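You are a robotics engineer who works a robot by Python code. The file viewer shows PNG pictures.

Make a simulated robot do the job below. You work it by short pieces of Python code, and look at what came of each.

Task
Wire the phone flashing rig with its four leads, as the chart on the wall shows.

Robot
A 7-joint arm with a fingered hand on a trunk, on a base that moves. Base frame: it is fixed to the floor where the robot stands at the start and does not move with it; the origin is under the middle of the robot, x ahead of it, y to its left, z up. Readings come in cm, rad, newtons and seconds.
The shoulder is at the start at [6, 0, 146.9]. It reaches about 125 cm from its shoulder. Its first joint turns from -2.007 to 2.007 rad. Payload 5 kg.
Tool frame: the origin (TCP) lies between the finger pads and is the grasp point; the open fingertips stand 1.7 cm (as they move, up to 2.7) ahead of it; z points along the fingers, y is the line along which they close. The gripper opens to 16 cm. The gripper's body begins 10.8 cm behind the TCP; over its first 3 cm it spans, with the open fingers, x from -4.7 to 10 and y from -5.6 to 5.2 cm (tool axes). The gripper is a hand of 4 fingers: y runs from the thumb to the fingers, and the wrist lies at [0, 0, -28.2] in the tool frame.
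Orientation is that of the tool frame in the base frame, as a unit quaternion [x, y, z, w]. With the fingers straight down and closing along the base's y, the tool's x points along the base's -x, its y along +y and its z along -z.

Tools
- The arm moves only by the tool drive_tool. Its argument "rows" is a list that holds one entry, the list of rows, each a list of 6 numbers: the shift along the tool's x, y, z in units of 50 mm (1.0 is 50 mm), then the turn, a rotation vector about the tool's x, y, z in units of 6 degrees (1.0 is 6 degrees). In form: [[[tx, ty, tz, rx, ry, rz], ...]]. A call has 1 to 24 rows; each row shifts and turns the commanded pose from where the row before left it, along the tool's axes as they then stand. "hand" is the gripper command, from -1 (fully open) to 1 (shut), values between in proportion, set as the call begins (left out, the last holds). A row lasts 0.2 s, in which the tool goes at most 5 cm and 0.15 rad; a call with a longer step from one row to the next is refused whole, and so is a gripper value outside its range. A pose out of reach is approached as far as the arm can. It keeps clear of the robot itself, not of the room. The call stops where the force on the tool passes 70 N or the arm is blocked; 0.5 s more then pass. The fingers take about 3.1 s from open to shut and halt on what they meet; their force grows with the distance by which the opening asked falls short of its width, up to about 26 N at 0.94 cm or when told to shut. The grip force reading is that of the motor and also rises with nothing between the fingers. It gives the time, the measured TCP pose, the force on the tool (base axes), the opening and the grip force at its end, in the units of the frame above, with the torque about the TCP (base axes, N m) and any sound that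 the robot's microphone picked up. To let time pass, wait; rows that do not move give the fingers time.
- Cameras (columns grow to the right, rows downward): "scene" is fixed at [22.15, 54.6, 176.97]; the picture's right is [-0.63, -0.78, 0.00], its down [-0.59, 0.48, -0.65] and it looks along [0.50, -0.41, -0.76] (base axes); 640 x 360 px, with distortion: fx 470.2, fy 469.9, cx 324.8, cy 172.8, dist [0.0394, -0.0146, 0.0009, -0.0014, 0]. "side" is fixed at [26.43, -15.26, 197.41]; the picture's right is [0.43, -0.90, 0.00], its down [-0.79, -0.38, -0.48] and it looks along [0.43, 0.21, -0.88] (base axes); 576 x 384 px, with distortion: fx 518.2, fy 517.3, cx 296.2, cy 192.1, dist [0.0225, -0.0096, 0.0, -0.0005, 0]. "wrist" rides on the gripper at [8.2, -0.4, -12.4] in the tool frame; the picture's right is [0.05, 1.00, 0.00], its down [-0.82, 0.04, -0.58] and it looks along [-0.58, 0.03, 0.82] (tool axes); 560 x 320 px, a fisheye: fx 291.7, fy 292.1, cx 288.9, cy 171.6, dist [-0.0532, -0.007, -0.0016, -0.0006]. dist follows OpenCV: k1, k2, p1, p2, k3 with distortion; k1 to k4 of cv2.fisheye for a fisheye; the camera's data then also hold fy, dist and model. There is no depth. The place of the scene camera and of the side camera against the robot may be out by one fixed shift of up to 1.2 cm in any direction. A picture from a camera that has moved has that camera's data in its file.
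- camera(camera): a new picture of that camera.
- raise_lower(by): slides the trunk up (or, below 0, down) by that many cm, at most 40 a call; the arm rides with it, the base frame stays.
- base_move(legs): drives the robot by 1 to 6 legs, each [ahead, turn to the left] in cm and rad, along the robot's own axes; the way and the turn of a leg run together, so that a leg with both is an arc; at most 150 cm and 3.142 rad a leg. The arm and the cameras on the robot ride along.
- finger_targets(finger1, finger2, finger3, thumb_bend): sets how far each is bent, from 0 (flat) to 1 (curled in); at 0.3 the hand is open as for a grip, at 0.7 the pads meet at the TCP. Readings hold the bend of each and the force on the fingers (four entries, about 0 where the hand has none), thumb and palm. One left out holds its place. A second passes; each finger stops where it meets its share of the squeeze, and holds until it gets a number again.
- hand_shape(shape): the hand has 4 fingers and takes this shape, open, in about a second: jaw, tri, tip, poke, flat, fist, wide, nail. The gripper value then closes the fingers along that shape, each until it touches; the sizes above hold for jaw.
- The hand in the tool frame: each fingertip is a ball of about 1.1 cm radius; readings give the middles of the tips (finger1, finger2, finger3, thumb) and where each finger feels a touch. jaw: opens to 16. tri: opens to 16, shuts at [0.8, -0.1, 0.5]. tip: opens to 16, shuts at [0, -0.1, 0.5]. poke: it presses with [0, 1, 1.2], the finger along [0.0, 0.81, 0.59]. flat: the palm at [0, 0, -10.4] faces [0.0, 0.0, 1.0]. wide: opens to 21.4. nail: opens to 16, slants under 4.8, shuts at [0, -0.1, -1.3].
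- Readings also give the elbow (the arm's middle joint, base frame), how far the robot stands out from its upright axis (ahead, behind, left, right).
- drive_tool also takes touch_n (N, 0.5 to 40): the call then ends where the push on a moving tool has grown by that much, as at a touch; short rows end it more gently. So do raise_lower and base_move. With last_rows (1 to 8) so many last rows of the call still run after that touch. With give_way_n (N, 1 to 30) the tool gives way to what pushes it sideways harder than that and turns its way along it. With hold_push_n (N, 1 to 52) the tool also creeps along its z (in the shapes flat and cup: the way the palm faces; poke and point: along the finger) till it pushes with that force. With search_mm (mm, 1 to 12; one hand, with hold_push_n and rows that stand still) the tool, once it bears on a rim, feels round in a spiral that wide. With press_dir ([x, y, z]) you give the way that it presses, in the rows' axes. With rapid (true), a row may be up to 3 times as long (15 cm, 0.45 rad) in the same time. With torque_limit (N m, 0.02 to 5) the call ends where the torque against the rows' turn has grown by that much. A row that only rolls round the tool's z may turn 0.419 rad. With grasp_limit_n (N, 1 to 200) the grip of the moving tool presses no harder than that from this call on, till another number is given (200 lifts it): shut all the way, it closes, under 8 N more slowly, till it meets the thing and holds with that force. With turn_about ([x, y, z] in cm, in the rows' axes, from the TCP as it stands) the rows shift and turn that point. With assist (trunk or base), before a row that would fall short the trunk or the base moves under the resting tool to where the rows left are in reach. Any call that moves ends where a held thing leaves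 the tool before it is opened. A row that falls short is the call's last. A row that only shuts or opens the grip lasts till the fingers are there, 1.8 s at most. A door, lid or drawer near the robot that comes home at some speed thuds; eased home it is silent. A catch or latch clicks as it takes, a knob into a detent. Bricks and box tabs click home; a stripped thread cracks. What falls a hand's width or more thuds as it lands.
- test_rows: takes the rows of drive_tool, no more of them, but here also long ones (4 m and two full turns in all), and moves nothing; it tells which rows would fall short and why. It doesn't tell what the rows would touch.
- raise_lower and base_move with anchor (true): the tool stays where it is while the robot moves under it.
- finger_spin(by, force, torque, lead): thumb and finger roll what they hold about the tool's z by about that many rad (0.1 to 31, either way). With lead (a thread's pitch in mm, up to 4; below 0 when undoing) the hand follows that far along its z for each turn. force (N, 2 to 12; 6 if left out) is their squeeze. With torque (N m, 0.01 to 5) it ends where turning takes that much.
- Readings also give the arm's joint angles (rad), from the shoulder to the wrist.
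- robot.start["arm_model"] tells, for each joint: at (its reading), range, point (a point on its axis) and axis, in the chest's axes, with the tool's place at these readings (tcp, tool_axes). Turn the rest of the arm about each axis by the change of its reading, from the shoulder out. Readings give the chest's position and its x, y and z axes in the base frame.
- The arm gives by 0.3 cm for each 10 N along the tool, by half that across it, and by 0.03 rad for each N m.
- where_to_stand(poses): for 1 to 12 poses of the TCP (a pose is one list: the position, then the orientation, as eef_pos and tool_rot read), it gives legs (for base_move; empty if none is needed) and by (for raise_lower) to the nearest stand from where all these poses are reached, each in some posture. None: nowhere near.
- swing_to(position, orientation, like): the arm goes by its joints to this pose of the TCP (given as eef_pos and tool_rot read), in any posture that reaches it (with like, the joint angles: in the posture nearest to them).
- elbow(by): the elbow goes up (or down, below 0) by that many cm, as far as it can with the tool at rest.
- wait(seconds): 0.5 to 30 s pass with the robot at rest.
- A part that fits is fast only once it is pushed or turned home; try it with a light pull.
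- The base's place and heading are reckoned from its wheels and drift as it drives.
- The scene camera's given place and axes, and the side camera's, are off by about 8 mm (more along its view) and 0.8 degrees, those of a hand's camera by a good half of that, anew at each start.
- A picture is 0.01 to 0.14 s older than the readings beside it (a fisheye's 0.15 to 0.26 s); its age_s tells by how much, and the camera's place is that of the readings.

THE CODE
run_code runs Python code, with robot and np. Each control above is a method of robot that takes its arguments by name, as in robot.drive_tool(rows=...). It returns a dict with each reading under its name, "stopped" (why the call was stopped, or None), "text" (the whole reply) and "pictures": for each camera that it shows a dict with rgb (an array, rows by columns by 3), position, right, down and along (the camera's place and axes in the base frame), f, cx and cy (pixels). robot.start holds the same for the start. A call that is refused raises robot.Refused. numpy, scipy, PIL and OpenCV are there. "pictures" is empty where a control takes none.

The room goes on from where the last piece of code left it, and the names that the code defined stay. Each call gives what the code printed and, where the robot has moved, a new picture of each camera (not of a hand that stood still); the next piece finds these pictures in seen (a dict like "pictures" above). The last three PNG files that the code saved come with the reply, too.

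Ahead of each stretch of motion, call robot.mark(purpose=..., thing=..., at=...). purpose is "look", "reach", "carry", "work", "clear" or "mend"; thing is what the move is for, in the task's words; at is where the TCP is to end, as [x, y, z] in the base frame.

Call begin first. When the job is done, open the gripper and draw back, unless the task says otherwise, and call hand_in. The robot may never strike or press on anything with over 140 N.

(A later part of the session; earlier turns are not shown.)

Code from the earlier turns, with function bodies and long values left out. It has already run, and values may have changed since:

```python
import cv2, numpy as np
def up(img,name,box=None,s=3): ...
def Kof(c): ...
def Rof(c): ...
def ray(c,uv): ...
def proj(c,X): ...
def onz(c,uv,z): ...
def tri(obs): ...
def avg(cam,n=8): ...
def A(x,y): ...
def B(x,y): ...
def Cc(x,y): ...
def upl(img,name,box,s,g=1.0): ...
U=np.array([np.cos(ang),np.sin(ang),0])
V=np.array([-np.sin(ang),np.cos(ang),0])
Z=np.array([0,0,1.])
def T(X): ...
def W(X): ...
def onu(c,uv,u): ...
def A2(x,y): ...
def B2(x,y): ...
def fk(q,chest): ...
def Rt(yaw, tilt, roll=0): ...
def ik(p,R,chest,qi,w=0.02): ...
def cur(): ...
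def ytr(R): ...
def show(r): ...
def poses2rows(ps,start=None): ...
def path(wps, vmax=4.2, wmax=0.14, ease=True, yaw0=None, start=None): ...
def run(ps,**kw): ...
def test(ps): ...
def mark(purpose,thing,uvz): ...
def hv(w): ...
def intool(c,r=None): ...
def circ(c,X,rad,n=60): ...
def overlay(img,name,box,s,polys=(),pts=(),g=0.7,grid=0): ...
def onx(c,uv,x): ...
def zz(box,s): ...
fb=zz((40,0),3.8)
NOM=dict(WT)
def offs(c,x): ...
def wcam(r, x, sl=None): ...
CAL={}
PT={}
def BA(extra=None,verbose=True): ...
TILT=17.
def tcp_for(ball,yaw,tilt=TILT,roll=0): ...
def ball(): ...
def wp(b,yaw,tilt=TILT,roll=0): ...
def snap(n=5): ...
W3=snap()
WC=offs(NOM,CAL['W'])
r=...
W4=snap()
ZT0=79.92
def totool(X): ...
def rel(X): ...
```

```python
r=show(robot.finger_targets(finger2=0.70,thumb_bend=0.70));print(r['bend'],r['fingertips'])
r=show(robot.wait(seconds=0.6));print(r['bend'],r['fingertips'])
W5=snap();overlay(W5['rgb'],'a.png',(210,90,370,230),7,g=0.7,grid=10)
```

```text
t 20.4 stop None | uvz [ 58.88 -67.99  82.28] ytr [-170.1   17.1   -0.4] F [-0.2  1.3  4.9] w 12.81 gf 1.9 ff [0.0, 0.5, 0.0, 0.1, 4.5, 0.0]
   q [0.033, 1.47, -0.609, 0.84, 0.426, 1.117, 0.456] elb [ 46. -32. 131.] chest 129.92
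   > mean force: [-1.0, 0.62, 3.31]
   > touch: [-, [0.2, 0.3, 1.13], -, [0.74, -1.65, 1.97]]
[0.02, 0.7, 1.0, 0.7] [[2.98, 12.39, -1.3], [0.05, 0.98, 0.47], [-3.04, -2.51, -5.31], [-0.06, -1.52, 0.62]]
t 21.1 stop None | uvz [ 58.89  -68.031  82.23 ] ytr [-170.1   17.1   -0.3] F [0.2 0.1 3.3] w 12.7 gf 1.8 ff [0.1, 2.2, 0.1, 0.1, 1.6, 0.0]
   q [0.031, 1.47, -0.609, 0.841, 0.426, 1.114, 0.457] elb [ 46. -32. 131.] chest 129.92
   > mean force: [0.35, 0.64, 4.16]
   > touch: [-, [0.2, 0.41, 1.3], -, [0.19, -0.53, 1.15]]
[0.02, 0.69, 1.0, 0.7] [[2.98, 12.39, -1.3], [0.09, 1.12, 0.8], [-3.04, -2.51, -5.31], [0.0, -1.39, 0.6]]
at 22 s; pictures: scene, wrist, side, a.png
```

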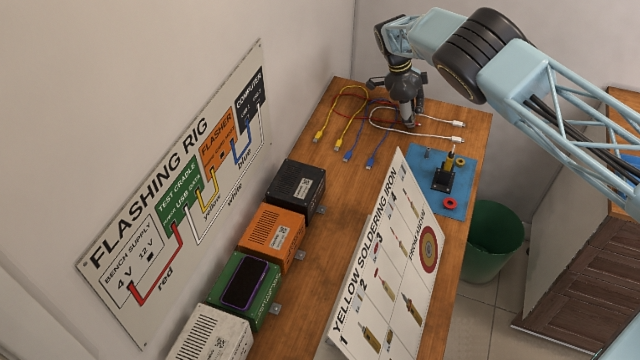

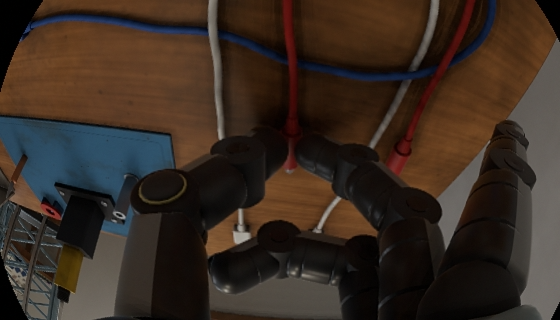

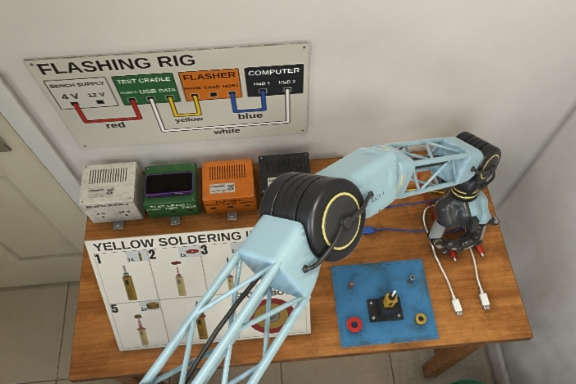

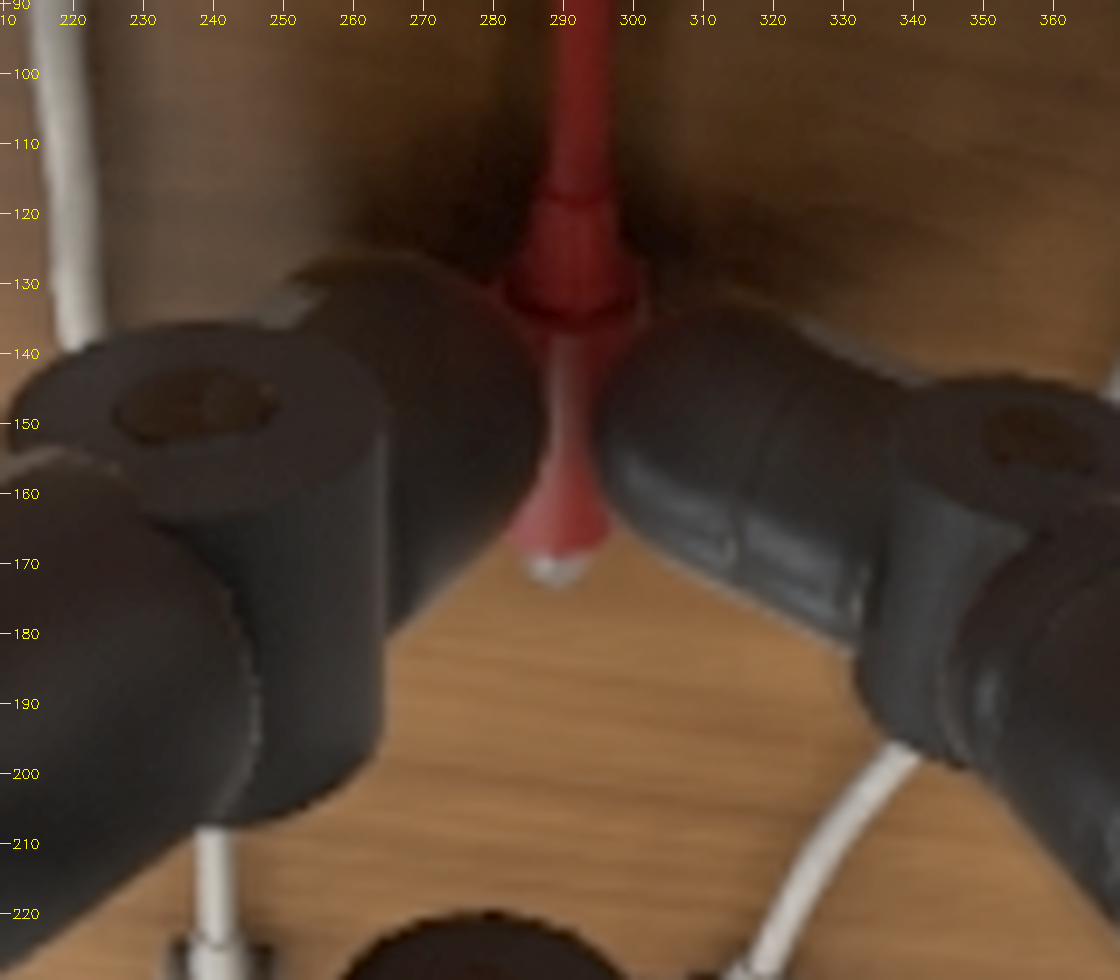

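```python
r=show(robot.finger_targets(finger2=0.80,thumb_bend=0.80));print(r['bend'],r['fingertips'])
r=show(robot.wait(seconds=0.8));print(r['bend'],r['fingertips'])
W5=snap();overlay(W5['rgb'],'a.png',(210,90,370,230),7,g=0.7,grid=10)
```

```text
t 22.6 stop None | uvz [ 58.992 -67.918  82.31 ] ytr [-170.1   17.1   -0.3] F [0.6 1.4 5.1] w 11.72 gf 13.1 ff [0.0, 12.3, 0.1, 0.0, 13.3, 0.0]
   q [0.031, 1.468, -0.609, 0.843, 0.426, 1.114, 0.456] elb [ 46. -32. 132.] chest 129.92
   > mean force: [-0.72, 0.78, 4.54]
   > touch: [-, [0.19, 0.89, 1.25], -, [0.48, 0.14, 1.46]]
[0.02, 0.68, 1.0, 0.8] [[2.98, 12.39, -1.3], [0.0, 1.41, 0.53], [-3.04, -2.51, -5.31], [-0.05, -0.51, 0.11]]
t 23.6 stop None | uvz [ 58.996 -67.931  82.32 ] ytr [-170.1   17.1   -0.3] F [-0.3  1.1  6. ] w 11.71 gf 13.3 ff [0.1, 13.3, 0.1, 0.0, 14.3, 0.1]
   q [0.031, 1.468, -0.609, 0.843, 0.426, 1.114, 0.456] elb [ 46. -32. 132.] chest 129.92
   > mean force: [-1.23, 1.12, 5.78]
   > touch: [-, [0.33, 0.97, 1.27], -, [0.54, 0.15, 1.45]]
[0.02, 0.68, 1.0, 0.8] [[2.98, 12.39, -1.3], [0.0, 1.41, 0.53], [-3.04, -2.51, -5.31], [-0.05, -0.51, 0.11]]
at 24 s; pictures: scene, wrist, side, a.png
```

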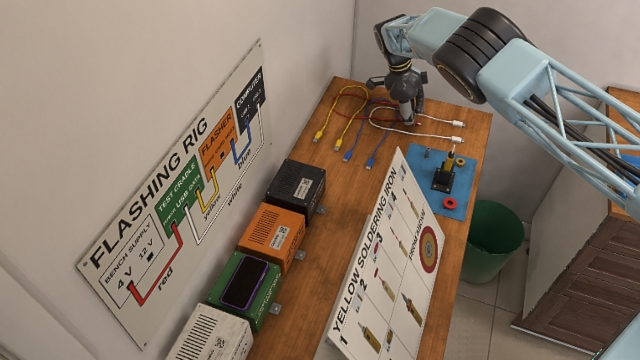

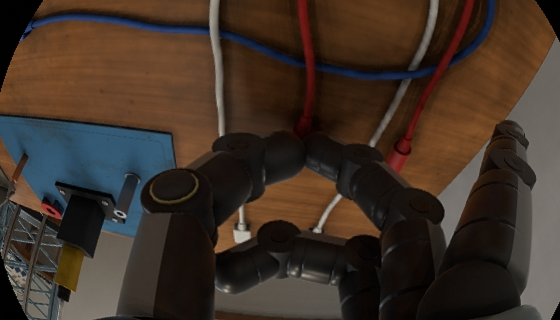

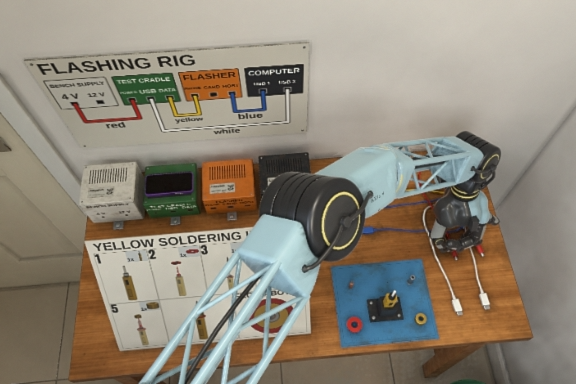

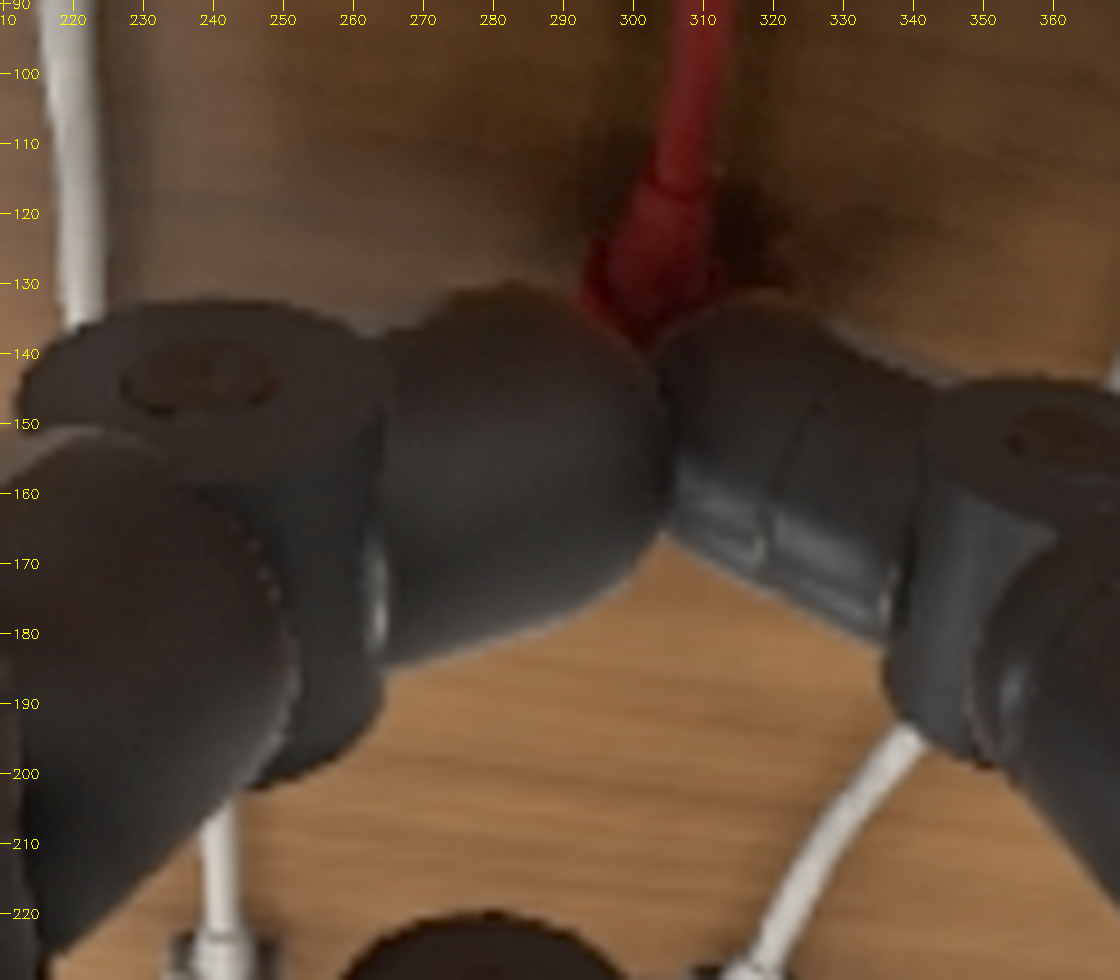

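```python
mark('mend','red lead, first plug',(58.9,-68.4,82))
r=show(robot.finger_targets(finger2=0.655,thumb_bend=0.655));print(r['bend'],r['fingertips'])
r=show(robot.wait(seconds=0.5));print(r['bend'],r['fingertips'])
W5=snap();overlay(W5['rgb'],'a.png',(210,90,370,230),7,g=0.7,grid=10)
print('nail joints',[onx(WC,(np.array(uv)+.5)/2.5-.5,x) for uv,x in [((465,380),1.3),((987,412),1.1)]])
```

```text
t 24.8 stop None | uvz [ 58.943 -67.981  82.24 ] ytr [-170.2   17.    -0.4] F [-0.2  1.9  4.9] w 14.77 gf 3.1 ff [0.0, 0.0, 0.1, 0.1, 4.9, 0.0]
   q [0.033, 1.47, -0.609, 0.84, 0.426, 1.117, 0.456] elb [ 46. -32. 132.] chest 129.93
   > mean force: [0.06, 0.03, 2.26]
   > touch: [-, -, -, [0.75, -4.14, 2.09]]
[0.02, 0.65, 1.0, 0.62] [[2.98, 12.39, -1.3], [0.0, 2.09, 0.56], [-3.04, -2.51, -5.31], [-0.03, -3.47, 0.74]]
t 25.5 stop None | uvz [ 58.917 -67.966  82.37 ] ytr [-170.    16.9   -0.7] F [-1.1  1.3  7.1] w 13.79 gf 3.9 ff [0.0, 0.0, 0.0, 0.1, 7.0, 0.0]
   q [0.037, 1.47, -0.606, 0.836, 0.428, 1.122, 0.452] elb [ 46. -32. 131.] chest 129.92
   > mean force: [-2.63, 2.81, 9.61]
   > touch: [-, -, -, [0.77, -3.01, 2.34]]
[0.02, 0.65, 1.0, 0.68] [[2.98, 12.39, -1.3], [0.0, 2.09, 0.56], [-3.04, -2.51, -5.31], [-0.02, -2.5, 0.77]]
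nail joints [array([ 1.3  , -4.823, -2.045]), array([ 1.1  ,  4.886, -2.057])]
at 26 s; pictures: scene, wrist, side, a.png
```

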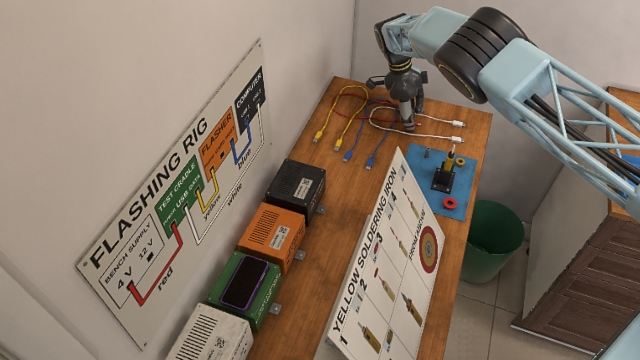

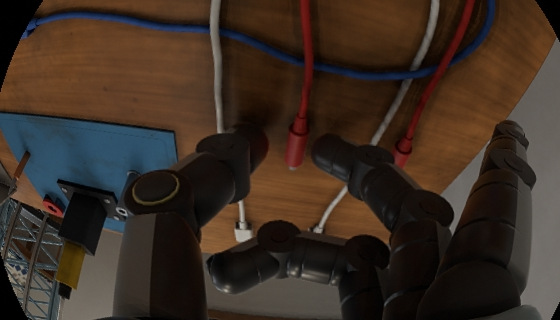

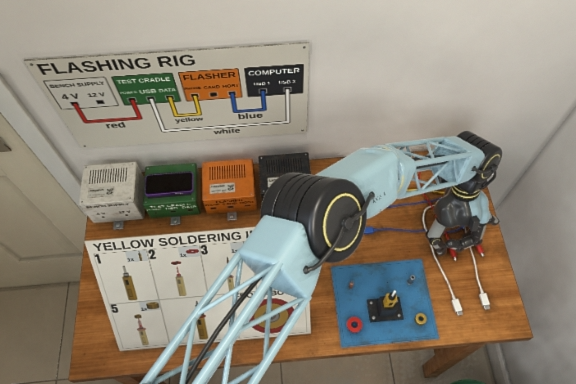

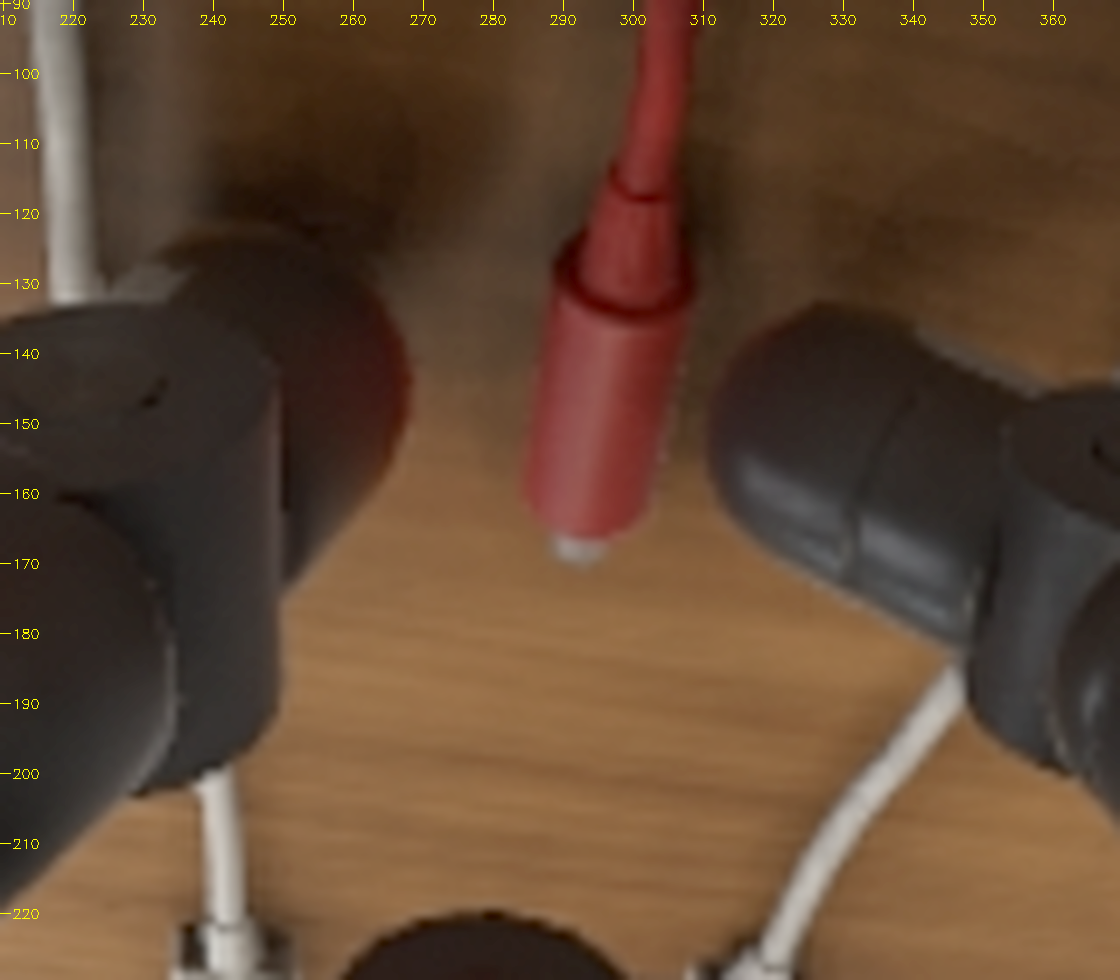

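```python
L={}
for k,p,z in [('rear top',(298.6,135.5),ZT0+1.2),('rear c',(299,129.5),ZT0+.6),('front top',(292.8,166.6),ZT0+1.2),('tip top',(292.1,170.4),ZT0+.87)]:
    X=onz(W5,p,z);L[k]=T(X);print(k,T(X),rel(X))
d=L['tip top']-L['rear top'];yw=np.degrees(np.arctan2(d[1],d[0]));print(yw)
d=d[:2]/np.linalg.norm(d[:2]);g=L['rear top'][:2]+0.55*d;print(g)
b=ball()
r=run(path([wp((b[0],b[1],b[2]+.4),-170),wp((g[0],g[1],82.2),yw,roll=-2)],vmax=.4,wmax=.04));print(r['bend'],r['fingertips'],ball())
```

```text
rear top [ 59.277 -68.342  81.12 ] [-0.419  0.439 -0.819]
rear c [ 59.164 -68.387  80.52 ] [-0.301  0.464 -1.419]
front top [ 56.585 -68.643  81.12 ] [ 2.284  0.267 -0.819]
tip top [ 55.799 -68.772  80.79 ] [ 3.08   0.257 -1.149]
-172.95592479483378
[ 58.731 -68.41 ]
t 26.7 stop None | uvz [ 58.747 -68.411  82.4  ] ytr [-172.9   17.2   -1.2] F [ 0.6 -0.4  0.1] w 13.6 gf 0.0 ff [0.1, 0.0, 0.1, 0.1, 0.0, 0.0]
   q [0.058, 1.489, -0.609, 0.782, 0.433, 1.171, 0.497] elb [ 45. -33. 130.] chest 129.93
   > joints allow a turn about the tool's z of: [2.618, -3.84]
[0.02, 0.65, 1.0, 0.65] [[2.98, 12.39, -1.3], [0.0, 2.09, 0.56], [-3.04, -2.51, -5.31], [-0.03, -2.27, 0.52]] [ 58.613 -68.419  81.97 ]
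at 27 s; pictures: scene, wrist, side
```

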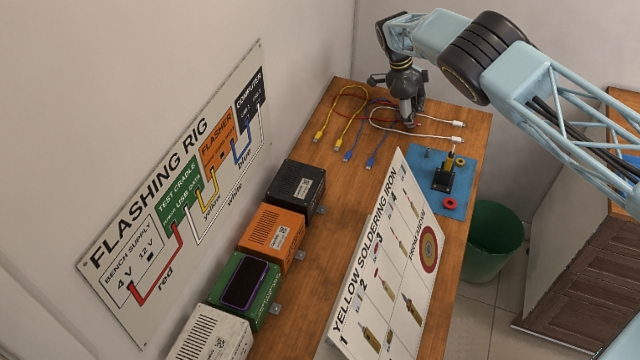

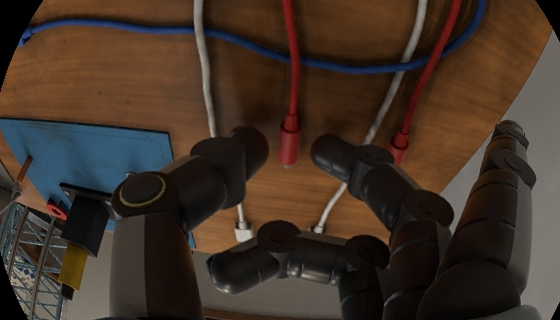

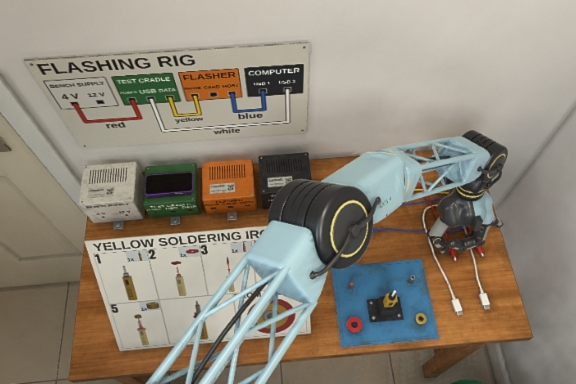

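```python
def dmove(d,n=1,**kw):
    # straight shift by d (table frame) in n rows
    p,R=cur();s=R.T@W(d)/n/5
    return show(robot.drive_tool(rows=[[[float(s[0]),float(s[1]),float(s[2]),0,0,0]]*n],**kw))
r=dmove((0.1,0,-.9),5,touch_n=3);print(r['fingertips'],ball())
r=show(robot.finger_targets(finger2=0.70,thumb_bend=0.70));print(r['bend'],r['fingertips'])
r=dmove((0,0,1.5),4);print(r['fingertips'],ball())
W5=snap();overlay(W5['rgb'],'a.png',(210,90,370,230),7,g=0.7,grid=10)
```

```text
t 28.0 stop stopped in row 4: the force on the tool changed by as much as was asked; the commanded pose now lies on the row's line, as far along as the tool got | uvz [ 58.817 -68.43   81.94 ] ytr [-172.8   16.8   -1.4] F [-0.5  0.4  0.3] w 13.43 gf 0.1 ff [0.0, 0.3, 0.1, 0.1, 0.0, 0.0]
   q [0.063, 1.492, -0.604, 0.78, 0.436, 1.164, 0.492] elb [ 45. -33. 130.] chest 129.92
   > touch: [-, [0.58, 1.93, 1.81], -, -]
   > joints allow a turn about the tool's z of: [2.618, -3.84]
   > stopped in row 4: the force on the tool changed by as much as was asked; the commanded pose now lies on the row's line, as far along as the tool got
[[2.98, 12.39, -1.3], [0.0, 2.09, 0.56], [-3.04, -2.51, -5.31], [-0.09, -2.22, 0.39]] [ 58.687 -68.436  81.509]
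t 29.3 stop None | uvz [ 58.774 -68.346  82.15 ] ytr [-172.8   16.8   -1.4] F [-1.   1.6  3. ] w 12.37 gf 5.5 ff [0.0, 4.6, 0.1, 0.0, 5.7, 0.0]
   q [0.061, 1.491, -0.604, 0.782, 0.436, 1.166, 0.492] elb [ 45. -33. 131.] chest 129.93
   > mean force: [-0.04, -0.11, 2.11]
   > touch: [-, [0.19, 0.47, 1.26], -, [0.25, -0.35, 1.15]]
[0.02, 0.7, 1.0, 0.7] [[2.98, 12.39, -1.3], [0.1, 1.09, 0.58], [-3.04, -2.51, -5.31], [0.0, -1.1, 0.44]]
t 30.4 stop stopped in row 3: the held thing left the tool; the commanded pose is now the measured one | uvz [ 58.868 -68.541  82.43 ] ytr [-172.9   16.8   -1.4] F [ 0.5  0.2 -1. ] w 12.22 gf 0.0 ff [0.1, 0.0, 0.0, 0.0, 0.0, 0.0]
   q [0.061, 1.484, -0.602, 0.787, 0.433, 1.168, 0.492] elb [ 45. -33. 131.] chest 129.93
   > joints allow a turn about the tool's z of: [2.618, -3.84]
   > stopped in row 3: the held thing left the tool; the commanded pose is now the measured one
[[2.98, 12.39, -1.3], [0.1, 1.09, 0.58], [-3.04, -2.51, -5.31], [-0.01, -1.03, 0.18]] [ 58.737 -68.547  81.999]
at 31 s; pictures: scene, wrist, side, a.png
```

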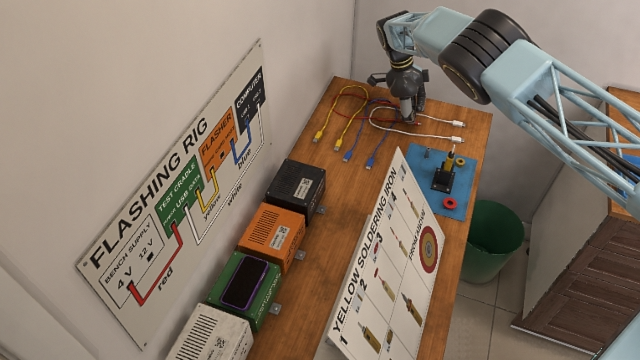

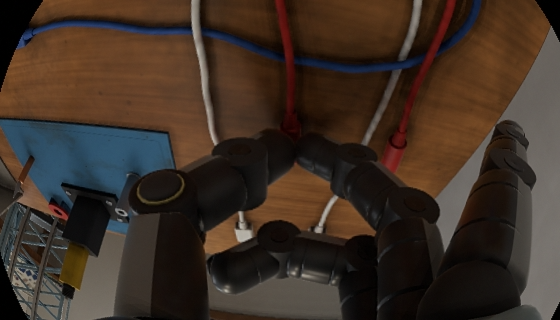

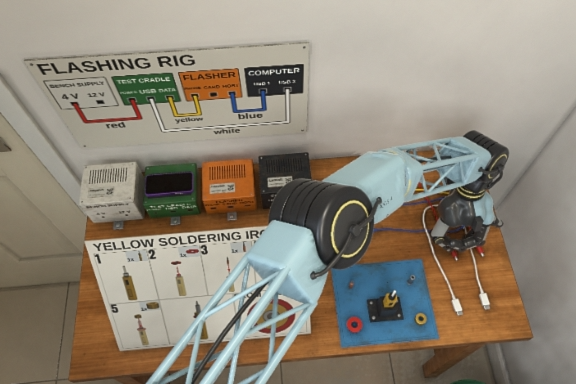

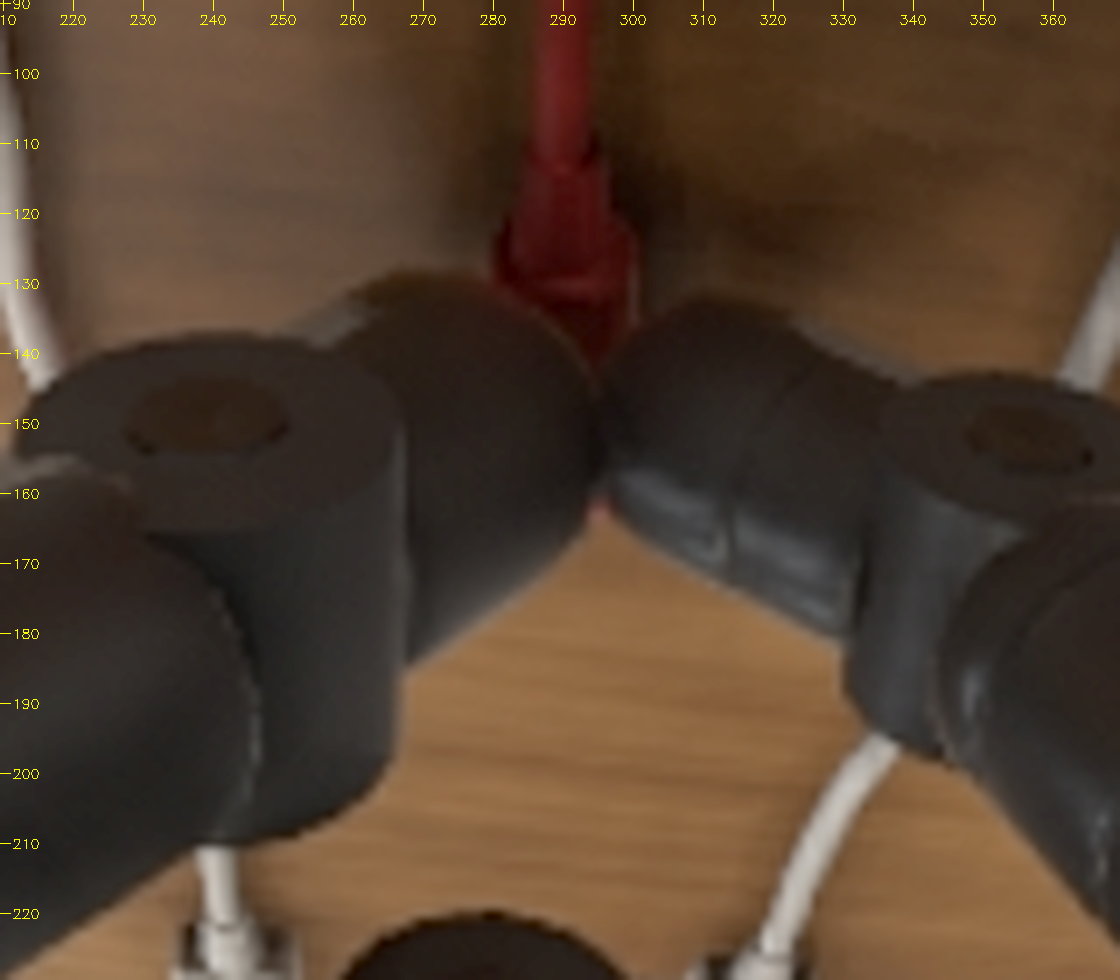

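```python
TILT=12.
b=ball()
ps=path([(b[0]+.3,b[1],84.2,-173,TILT,1)],vmax=1.2,wmax=.05)
r=run(ps+[ps[-1]]*6,hand=hv(2.4));print(r['shape'],r['bend'],r['fingertips'])
W5=snap();overlay(W5['rgb'],'a.png',(190,70,390,230),6,g=0.7,grid=10)
```

```text
t 32.7 stop None | uvz [ 58.889 -68.368  84.28 ] ytr [-172.8   12.1    0.9] F [-0.4 -0.8 -0.4] w 2.43 gf 0.0 ff [0.1, 0.0, 0.0, 0.0, 0.1, 0.1]
   q [0.044, 1.393, -0.574, 0.946, 0.466, 1.031, 0.435] elb [ 46. -32. 135.] chest 129.92
   > mean force: [0.21, -0.17, 0.01]
   > joints allow a turn about the tool's z of: [2.793, -3.84]
nail [0.01, 0.7, 0.01, 0.54] [[2.97, 12.47, -1.55], [-0.01, 2.23, -1.19], [-3.02, 12.43, -1.48], [0.03, -2.47, -1.45]]
at 33 s; pictures: scene, wrist, side, a.png
```

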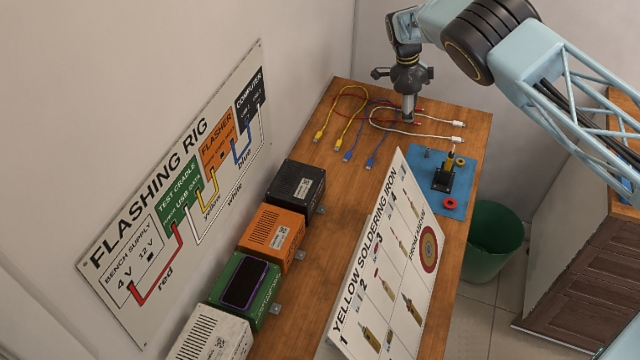

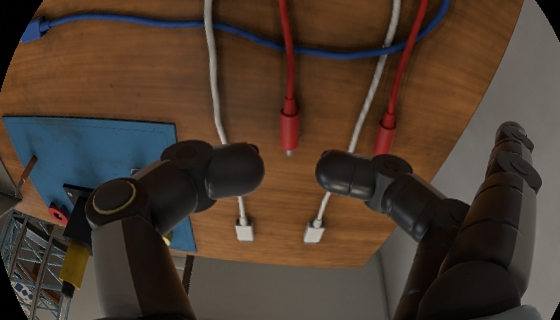

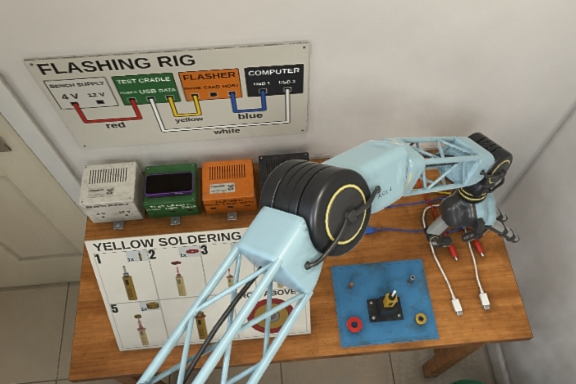

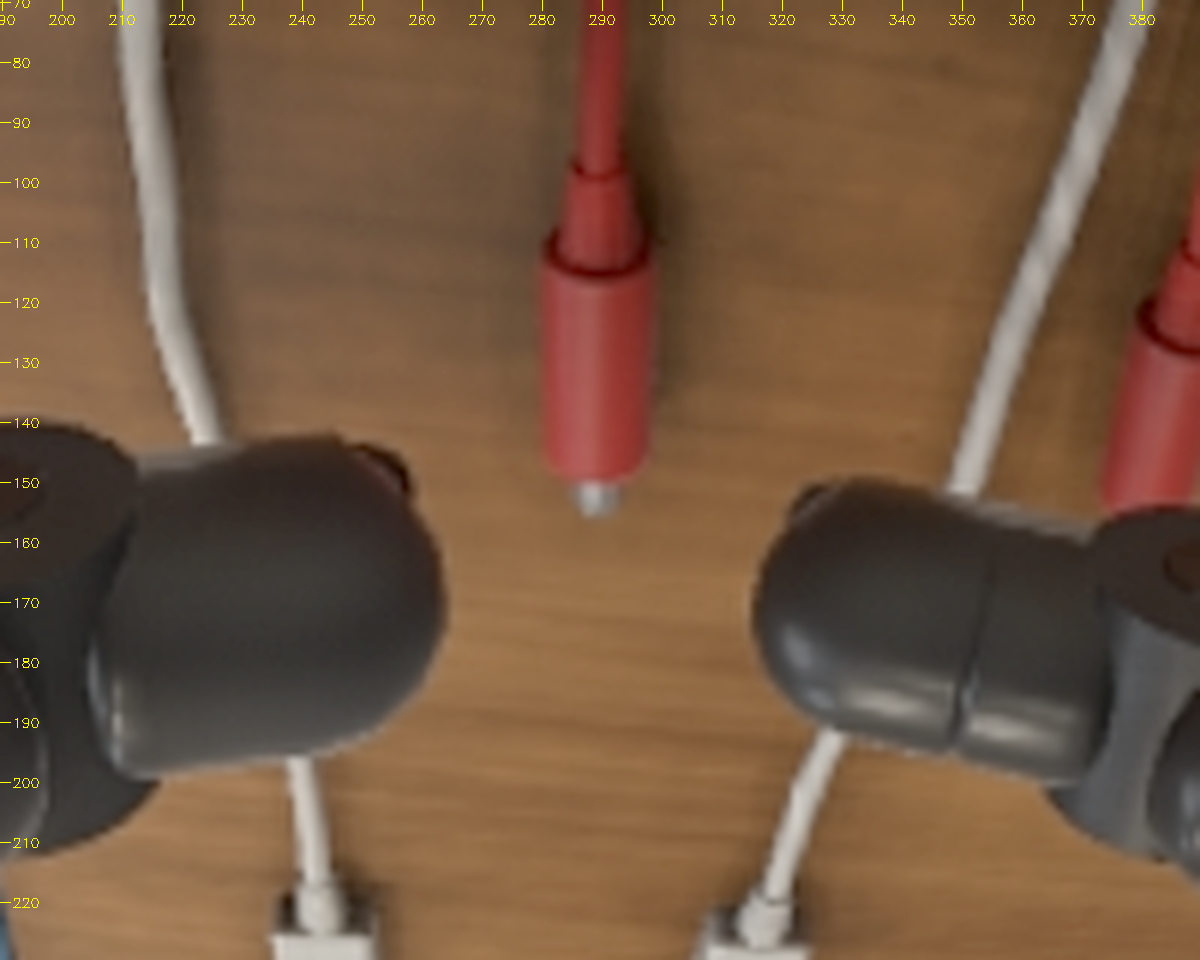

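```python
BP=np.array([0,-.1,-1.3])
def tcp_for(b,yaw,tilt,roll=0): return T(W(b)-Rt(yaw,tilt,roll)@BP)
def ball():
    p,R=cur();return T(p+R@BP)
def wp(b,yaw,tilt=None,roll=0):
    tilt=TILT if tilt is None else tilt
    return list(tcp_for(b,yaw,tilt,roll))+[yaw,tilt,roll]
L={}
for k,p,z in [('rear top',(289.3,115.7),ZT0+1.2),('rear c',(289.3,110),ZT0+.6),('front top',(288.9,149.7),ZT0+1.2),('tip top',(288.8,155.4),ZT0+.87)]:
    X=onz(W5,p,z);L[k]=T(X);print(k,T(X),rel(X))
d=L['tip top']-L['rear top'];yw=np.degrees(np.arctan2(d[1],d[0]));print(yw)
d=d[:2]/np.linalg.norm(d[:2]);g=L['rear top'][:2]+0.40*d;print(g)
def descend(g,yw,roll=.8,z1=81.9,z2=80.7,**kw):
    a=wp((g[0],g[1],z1),yw,roll=roll)
    return run(path([a],vmax=1.0)+path([wp((g[0],g[1],z2),yw,roll=roll)],vmax=.25,ease=False,start=(W(a[:3]),Rt(*a[3:]))),touch_n=3,**kw)
mark('reach','red lead, first plug',(g[0],g[1],80))
r=descend(g,yw);print(r['fingertips'],ball())
W5=snap();overlay(W5['rgb'],'a.png',(210,110,370,240),7,g=0.7,grid=10)
```

```text
rear top [ 59.162 -68.3    81.12 ] [-0.008  0.086 -4.43 ]
rear c [ 59.16  -68.301  80.52 ] [-0.006  0.086 -5.03 ]
front top [ 56.421 -68.746  81.12 ] [ 2.767  0.186 -4.43 ]
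tip top [ 55.592 -68.881  80.79 ] [ 3.607  0.217 -4.76 ]
-170.7606837776916
[ 58.767 -68.364]
t 35.6 stop stopped in row 9: the force on the tool changed by as much as was asked; the commanded pose now lies on the row's line, as far along as the tool got | uvz [ 58.632 -68.762  80.04 ] ytr [-170.7   12.     1.1] F [0.2 0.3 0.4] w 2.4 gf 0.0 ff [0.0, 0.1, 0.0, 0.0, 0.5, 0.1]
   q [0.059, 1.452, -0.557, 0.908, 0.459, 0.991, 0.419] elb [ 45. -32. 132.] chest 129.92
   > touch: [-, -, -, [0.81, -1.56, -0.27]]
   > joints allow a turn about the tool's z of: [2.793, -3.84]
   > stopped in row 9: the force on the tool changed by as much as was asked; the commanded pose now lies on the row's line, as far along as the tool got
[[2.97, 12.47, -1.55], [-0.01, 2.23, -1.19], [-3.02, 12.43, -1.48], [0.03, -2.47, -1.45]] [ 58.879 -68.595  81.309]
at 36 s; pictures: scene, wrist, side, a.png
```

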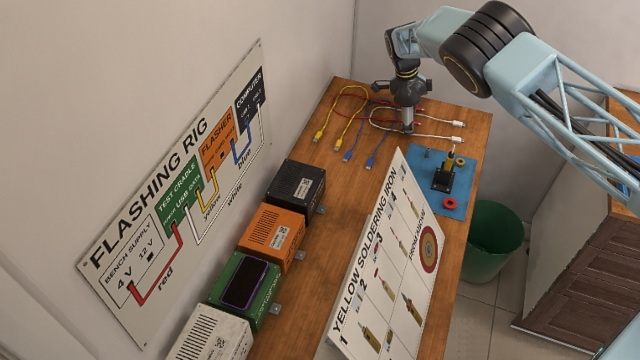

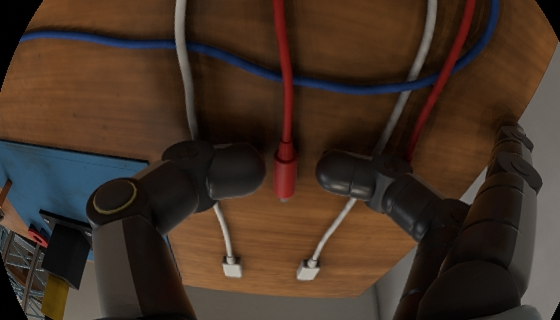

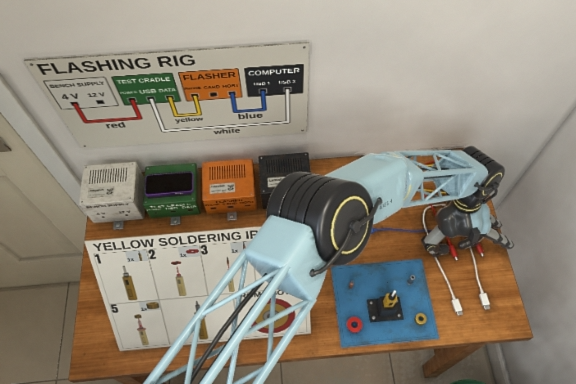

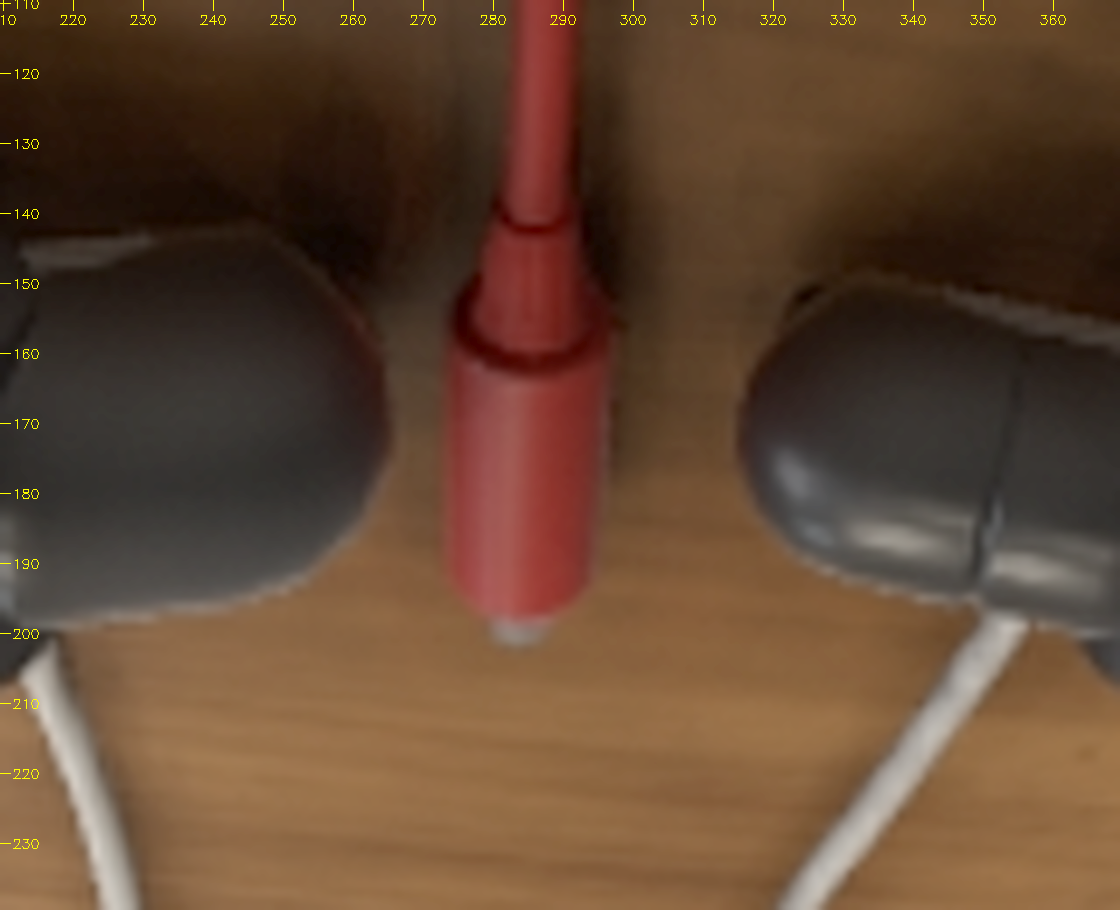

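```python
ZT0=80.0
r=show(robot.drive_tool(rows=[[[0]*6]*8],hand=1,grasp_limit_n=5,hold_push_n=3));print(r['fingertips'],ball())
W5=snap();overlay(W5['rgb'],'a.png',(210,110,370,240),7,g=0.7,grid=10)
```

```text
t 38.7 stop None | uvz [ 58.736 -68.881  80.22 ] ytr [-170.9   11.9    2.1] F [ 0.2 -1.9  3.9] w 0.4 gf 5.1 ff [3.9, 3.4, 0.2, 0.0, 3.6, 0.0]
   q [0.052, 1.443, -0.56, 0.927, 0.461, 0.969, 0.421] elb [ 46. -33. 132.] chest 129.93
   > mean force: [0.94, -1.02, 4.12]
   > touch: [[3.28, 11.74, -0.04], [0.03, 0.31, -0.83], -, [0.03, -0.75, -0.99]]
   > joints allow a turn about the tool's z of: [2.793, -3.84]
[[3.02, 11.69, -0.91], [-0.01, 1.1, -1.12], [-3.0, 10.08, 0.23], [-0.02, -1.79, -1.5]] [ 58.977 -68.695  81.488]
at 39 s; pictures: scene, wrist, side, a.png
```

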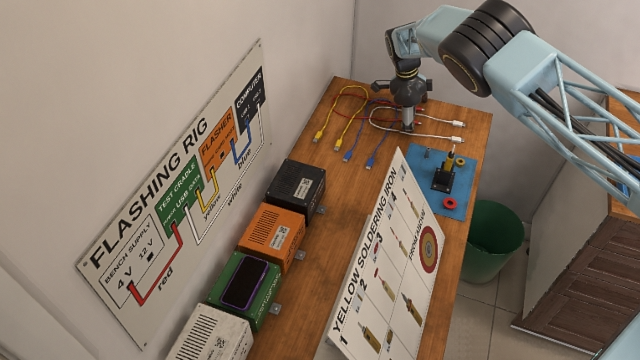

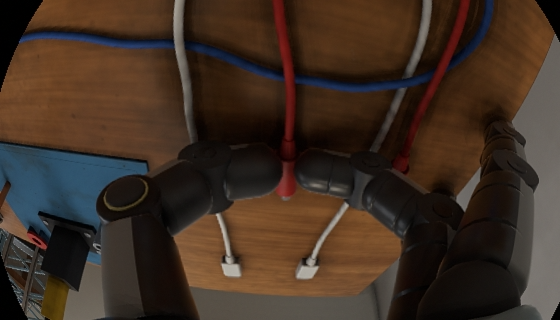

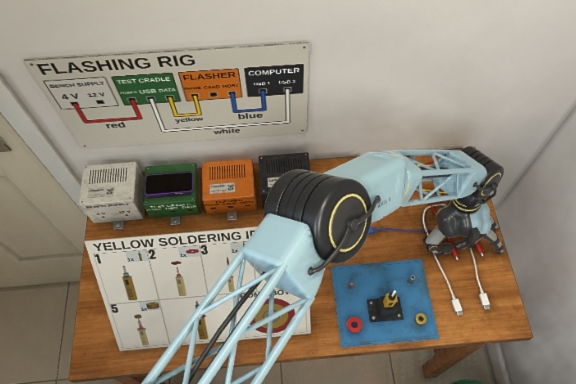

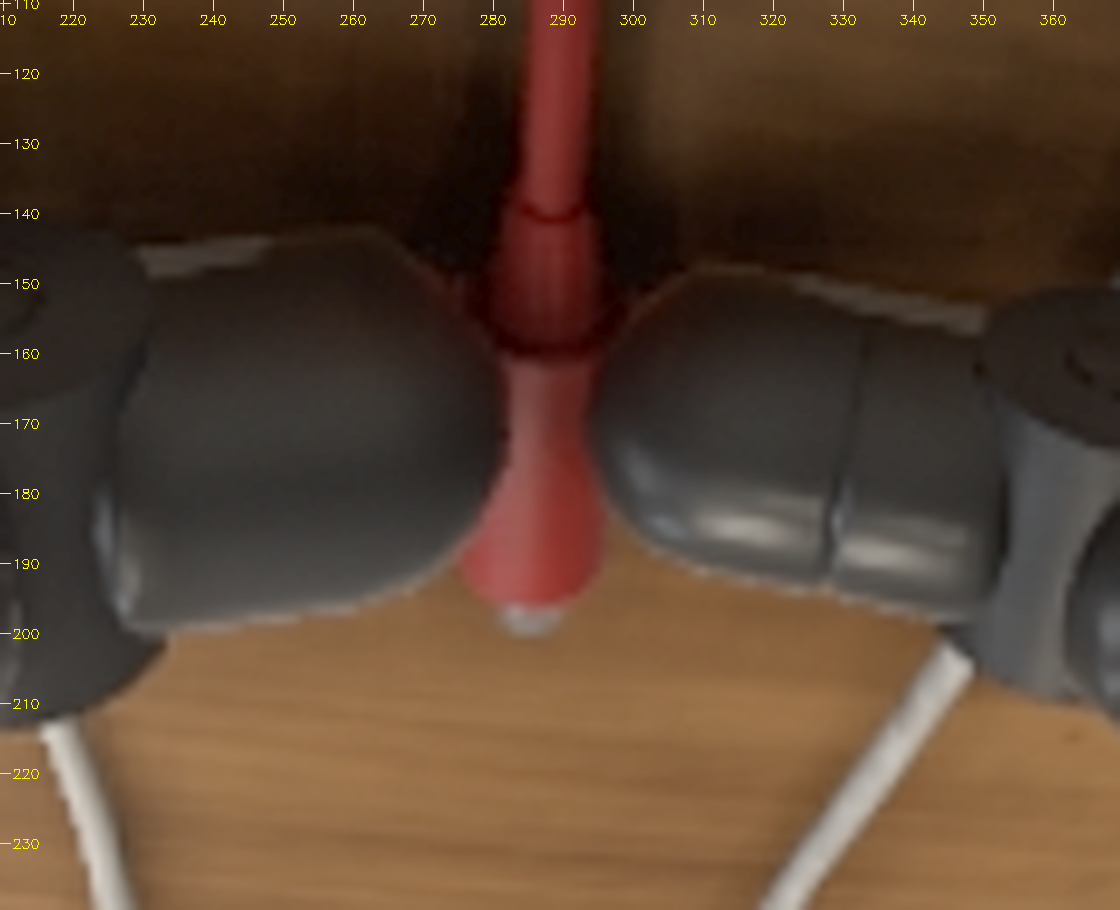

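```python
mark('carry','red lead, first plug',(58.9,-68.7,84))
r=dmove((0,0,3.2),5);print(r['fingertips'],ball())
W5=snap();overlay(W5['rgb'],'a.png',(210,110,370,240),7,g=0.7,grid=10)
```

```text
t 40.2 stop None | uvz [ 58.707 -68.852  83.27 ] ytr [-170.9   12.     1.2] F [-0.6 -0.9  0.2] w 0.4 gf 3.1 ff [0.0, 2.9, 0.1, 0.0, 2.9, 0.0]
   q [0.051, 1.398, -0.559, 0.946, 0.449, 1.005, 0.41] elb [ 45. -33. 135.] chest 129.92
   > touch: [-, [-0.32, 0.26, -0.34], -, [-0.15, -0.76, -0.42]]
   > joints allow a turn about the tool's z of: [2.793, -3.84]
[[3.06, 10.53, -0.09], [0.0, 1.15, -1.15], [-3.03, 10.57, -0.1], [-0.02, -1.79, -1.5]] [ 58.954 -68.685  84.539]
at 40 s; pictures: scene, wrist, side, a.png
```

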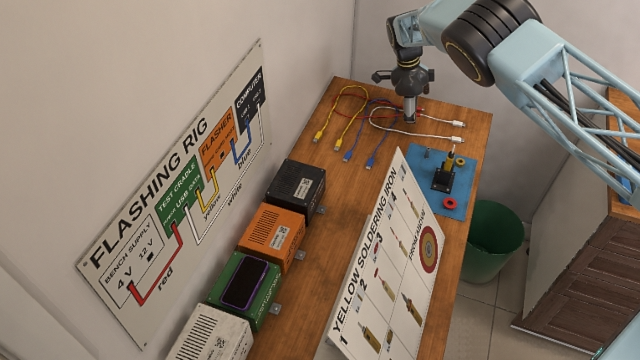

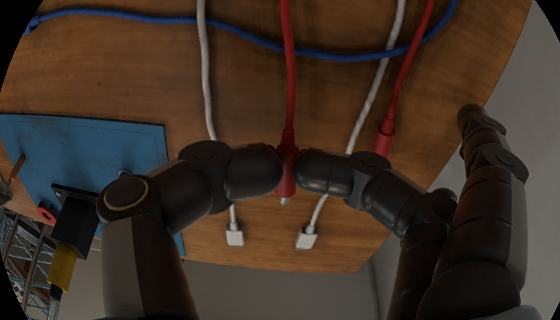

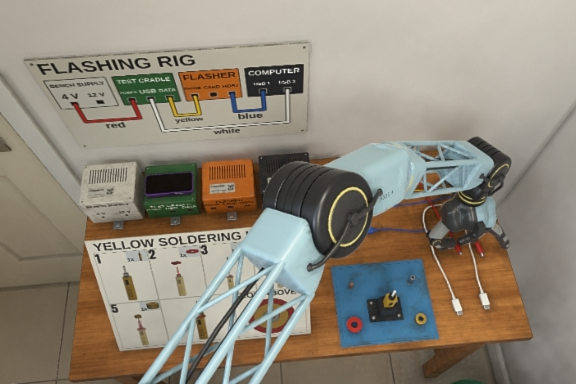

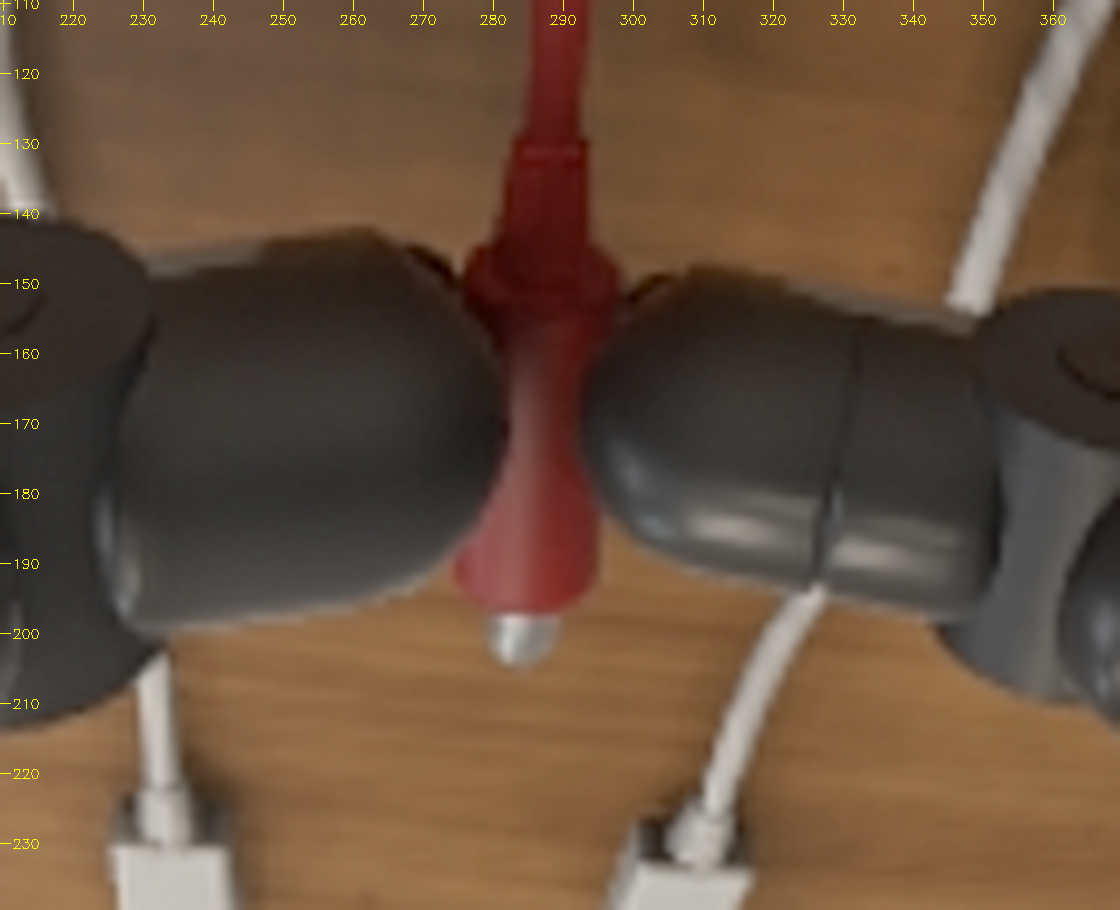

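```python
def onzt(uv,z):
    d=ray(WC,uv);o=WC['position'];return o+d*(z-o[2])/d[2]
print([onzt(p,z) for p,z in [((287,153),-1.22),((284.5,197.3),-1.22),((284.1,204.5),-.9)]])
mark('carry','red lead, first plug',(68,2.8,84))
b=ball()
r=run(path([wp((b[0]+2.5,b[1]+.5,87.5),-165,8)],vmax=1.0,wmax=.05),grasp_limit_n=14,hand=1);print(r['fingertips'],ball())
W5=snap();overlay(W5['rgb'],'a.png',(210,110,370,240),7,g=0.7,grid=10)
```

```text
[array([ 0.912, -0.167, -1.22 ]), array([-1.801, -0.181, -1.22 ]), array([-2.59 , -0.179, -0.9  ])]
t 41.7 stop None | uvz [ 61.156 -68.129  86.12 ] ytr [-164.9    8.1   -0.5] F [ 0.3 -0.2  0.2] w 0.26 gf 6.8 ff [0.1, 5.1, 0.0, 0.0, 5.2, 0.0]
   q [0.068, 1.347, -0.506, 0.951, 0.449, 1.011, 0.295] elb [ 45. -33. 137.] chest 129.96
   > touch: [-, [-0.29, 0.29, -0.34], -, [-0.26, -0.79, -0.34]]
   > joints allow a turn about the tool's z of: [2.967, -3.84]
[[2.99, 9.49, 0.36], [-0.03, 1.11, -1.08], [-3.0, 9.38, 0.4], [-0.02, -1.79, -1.5]] [ 61.311 -67.994  87.408]
at 42 s; pictures: scene, wrist, side, a.png
```

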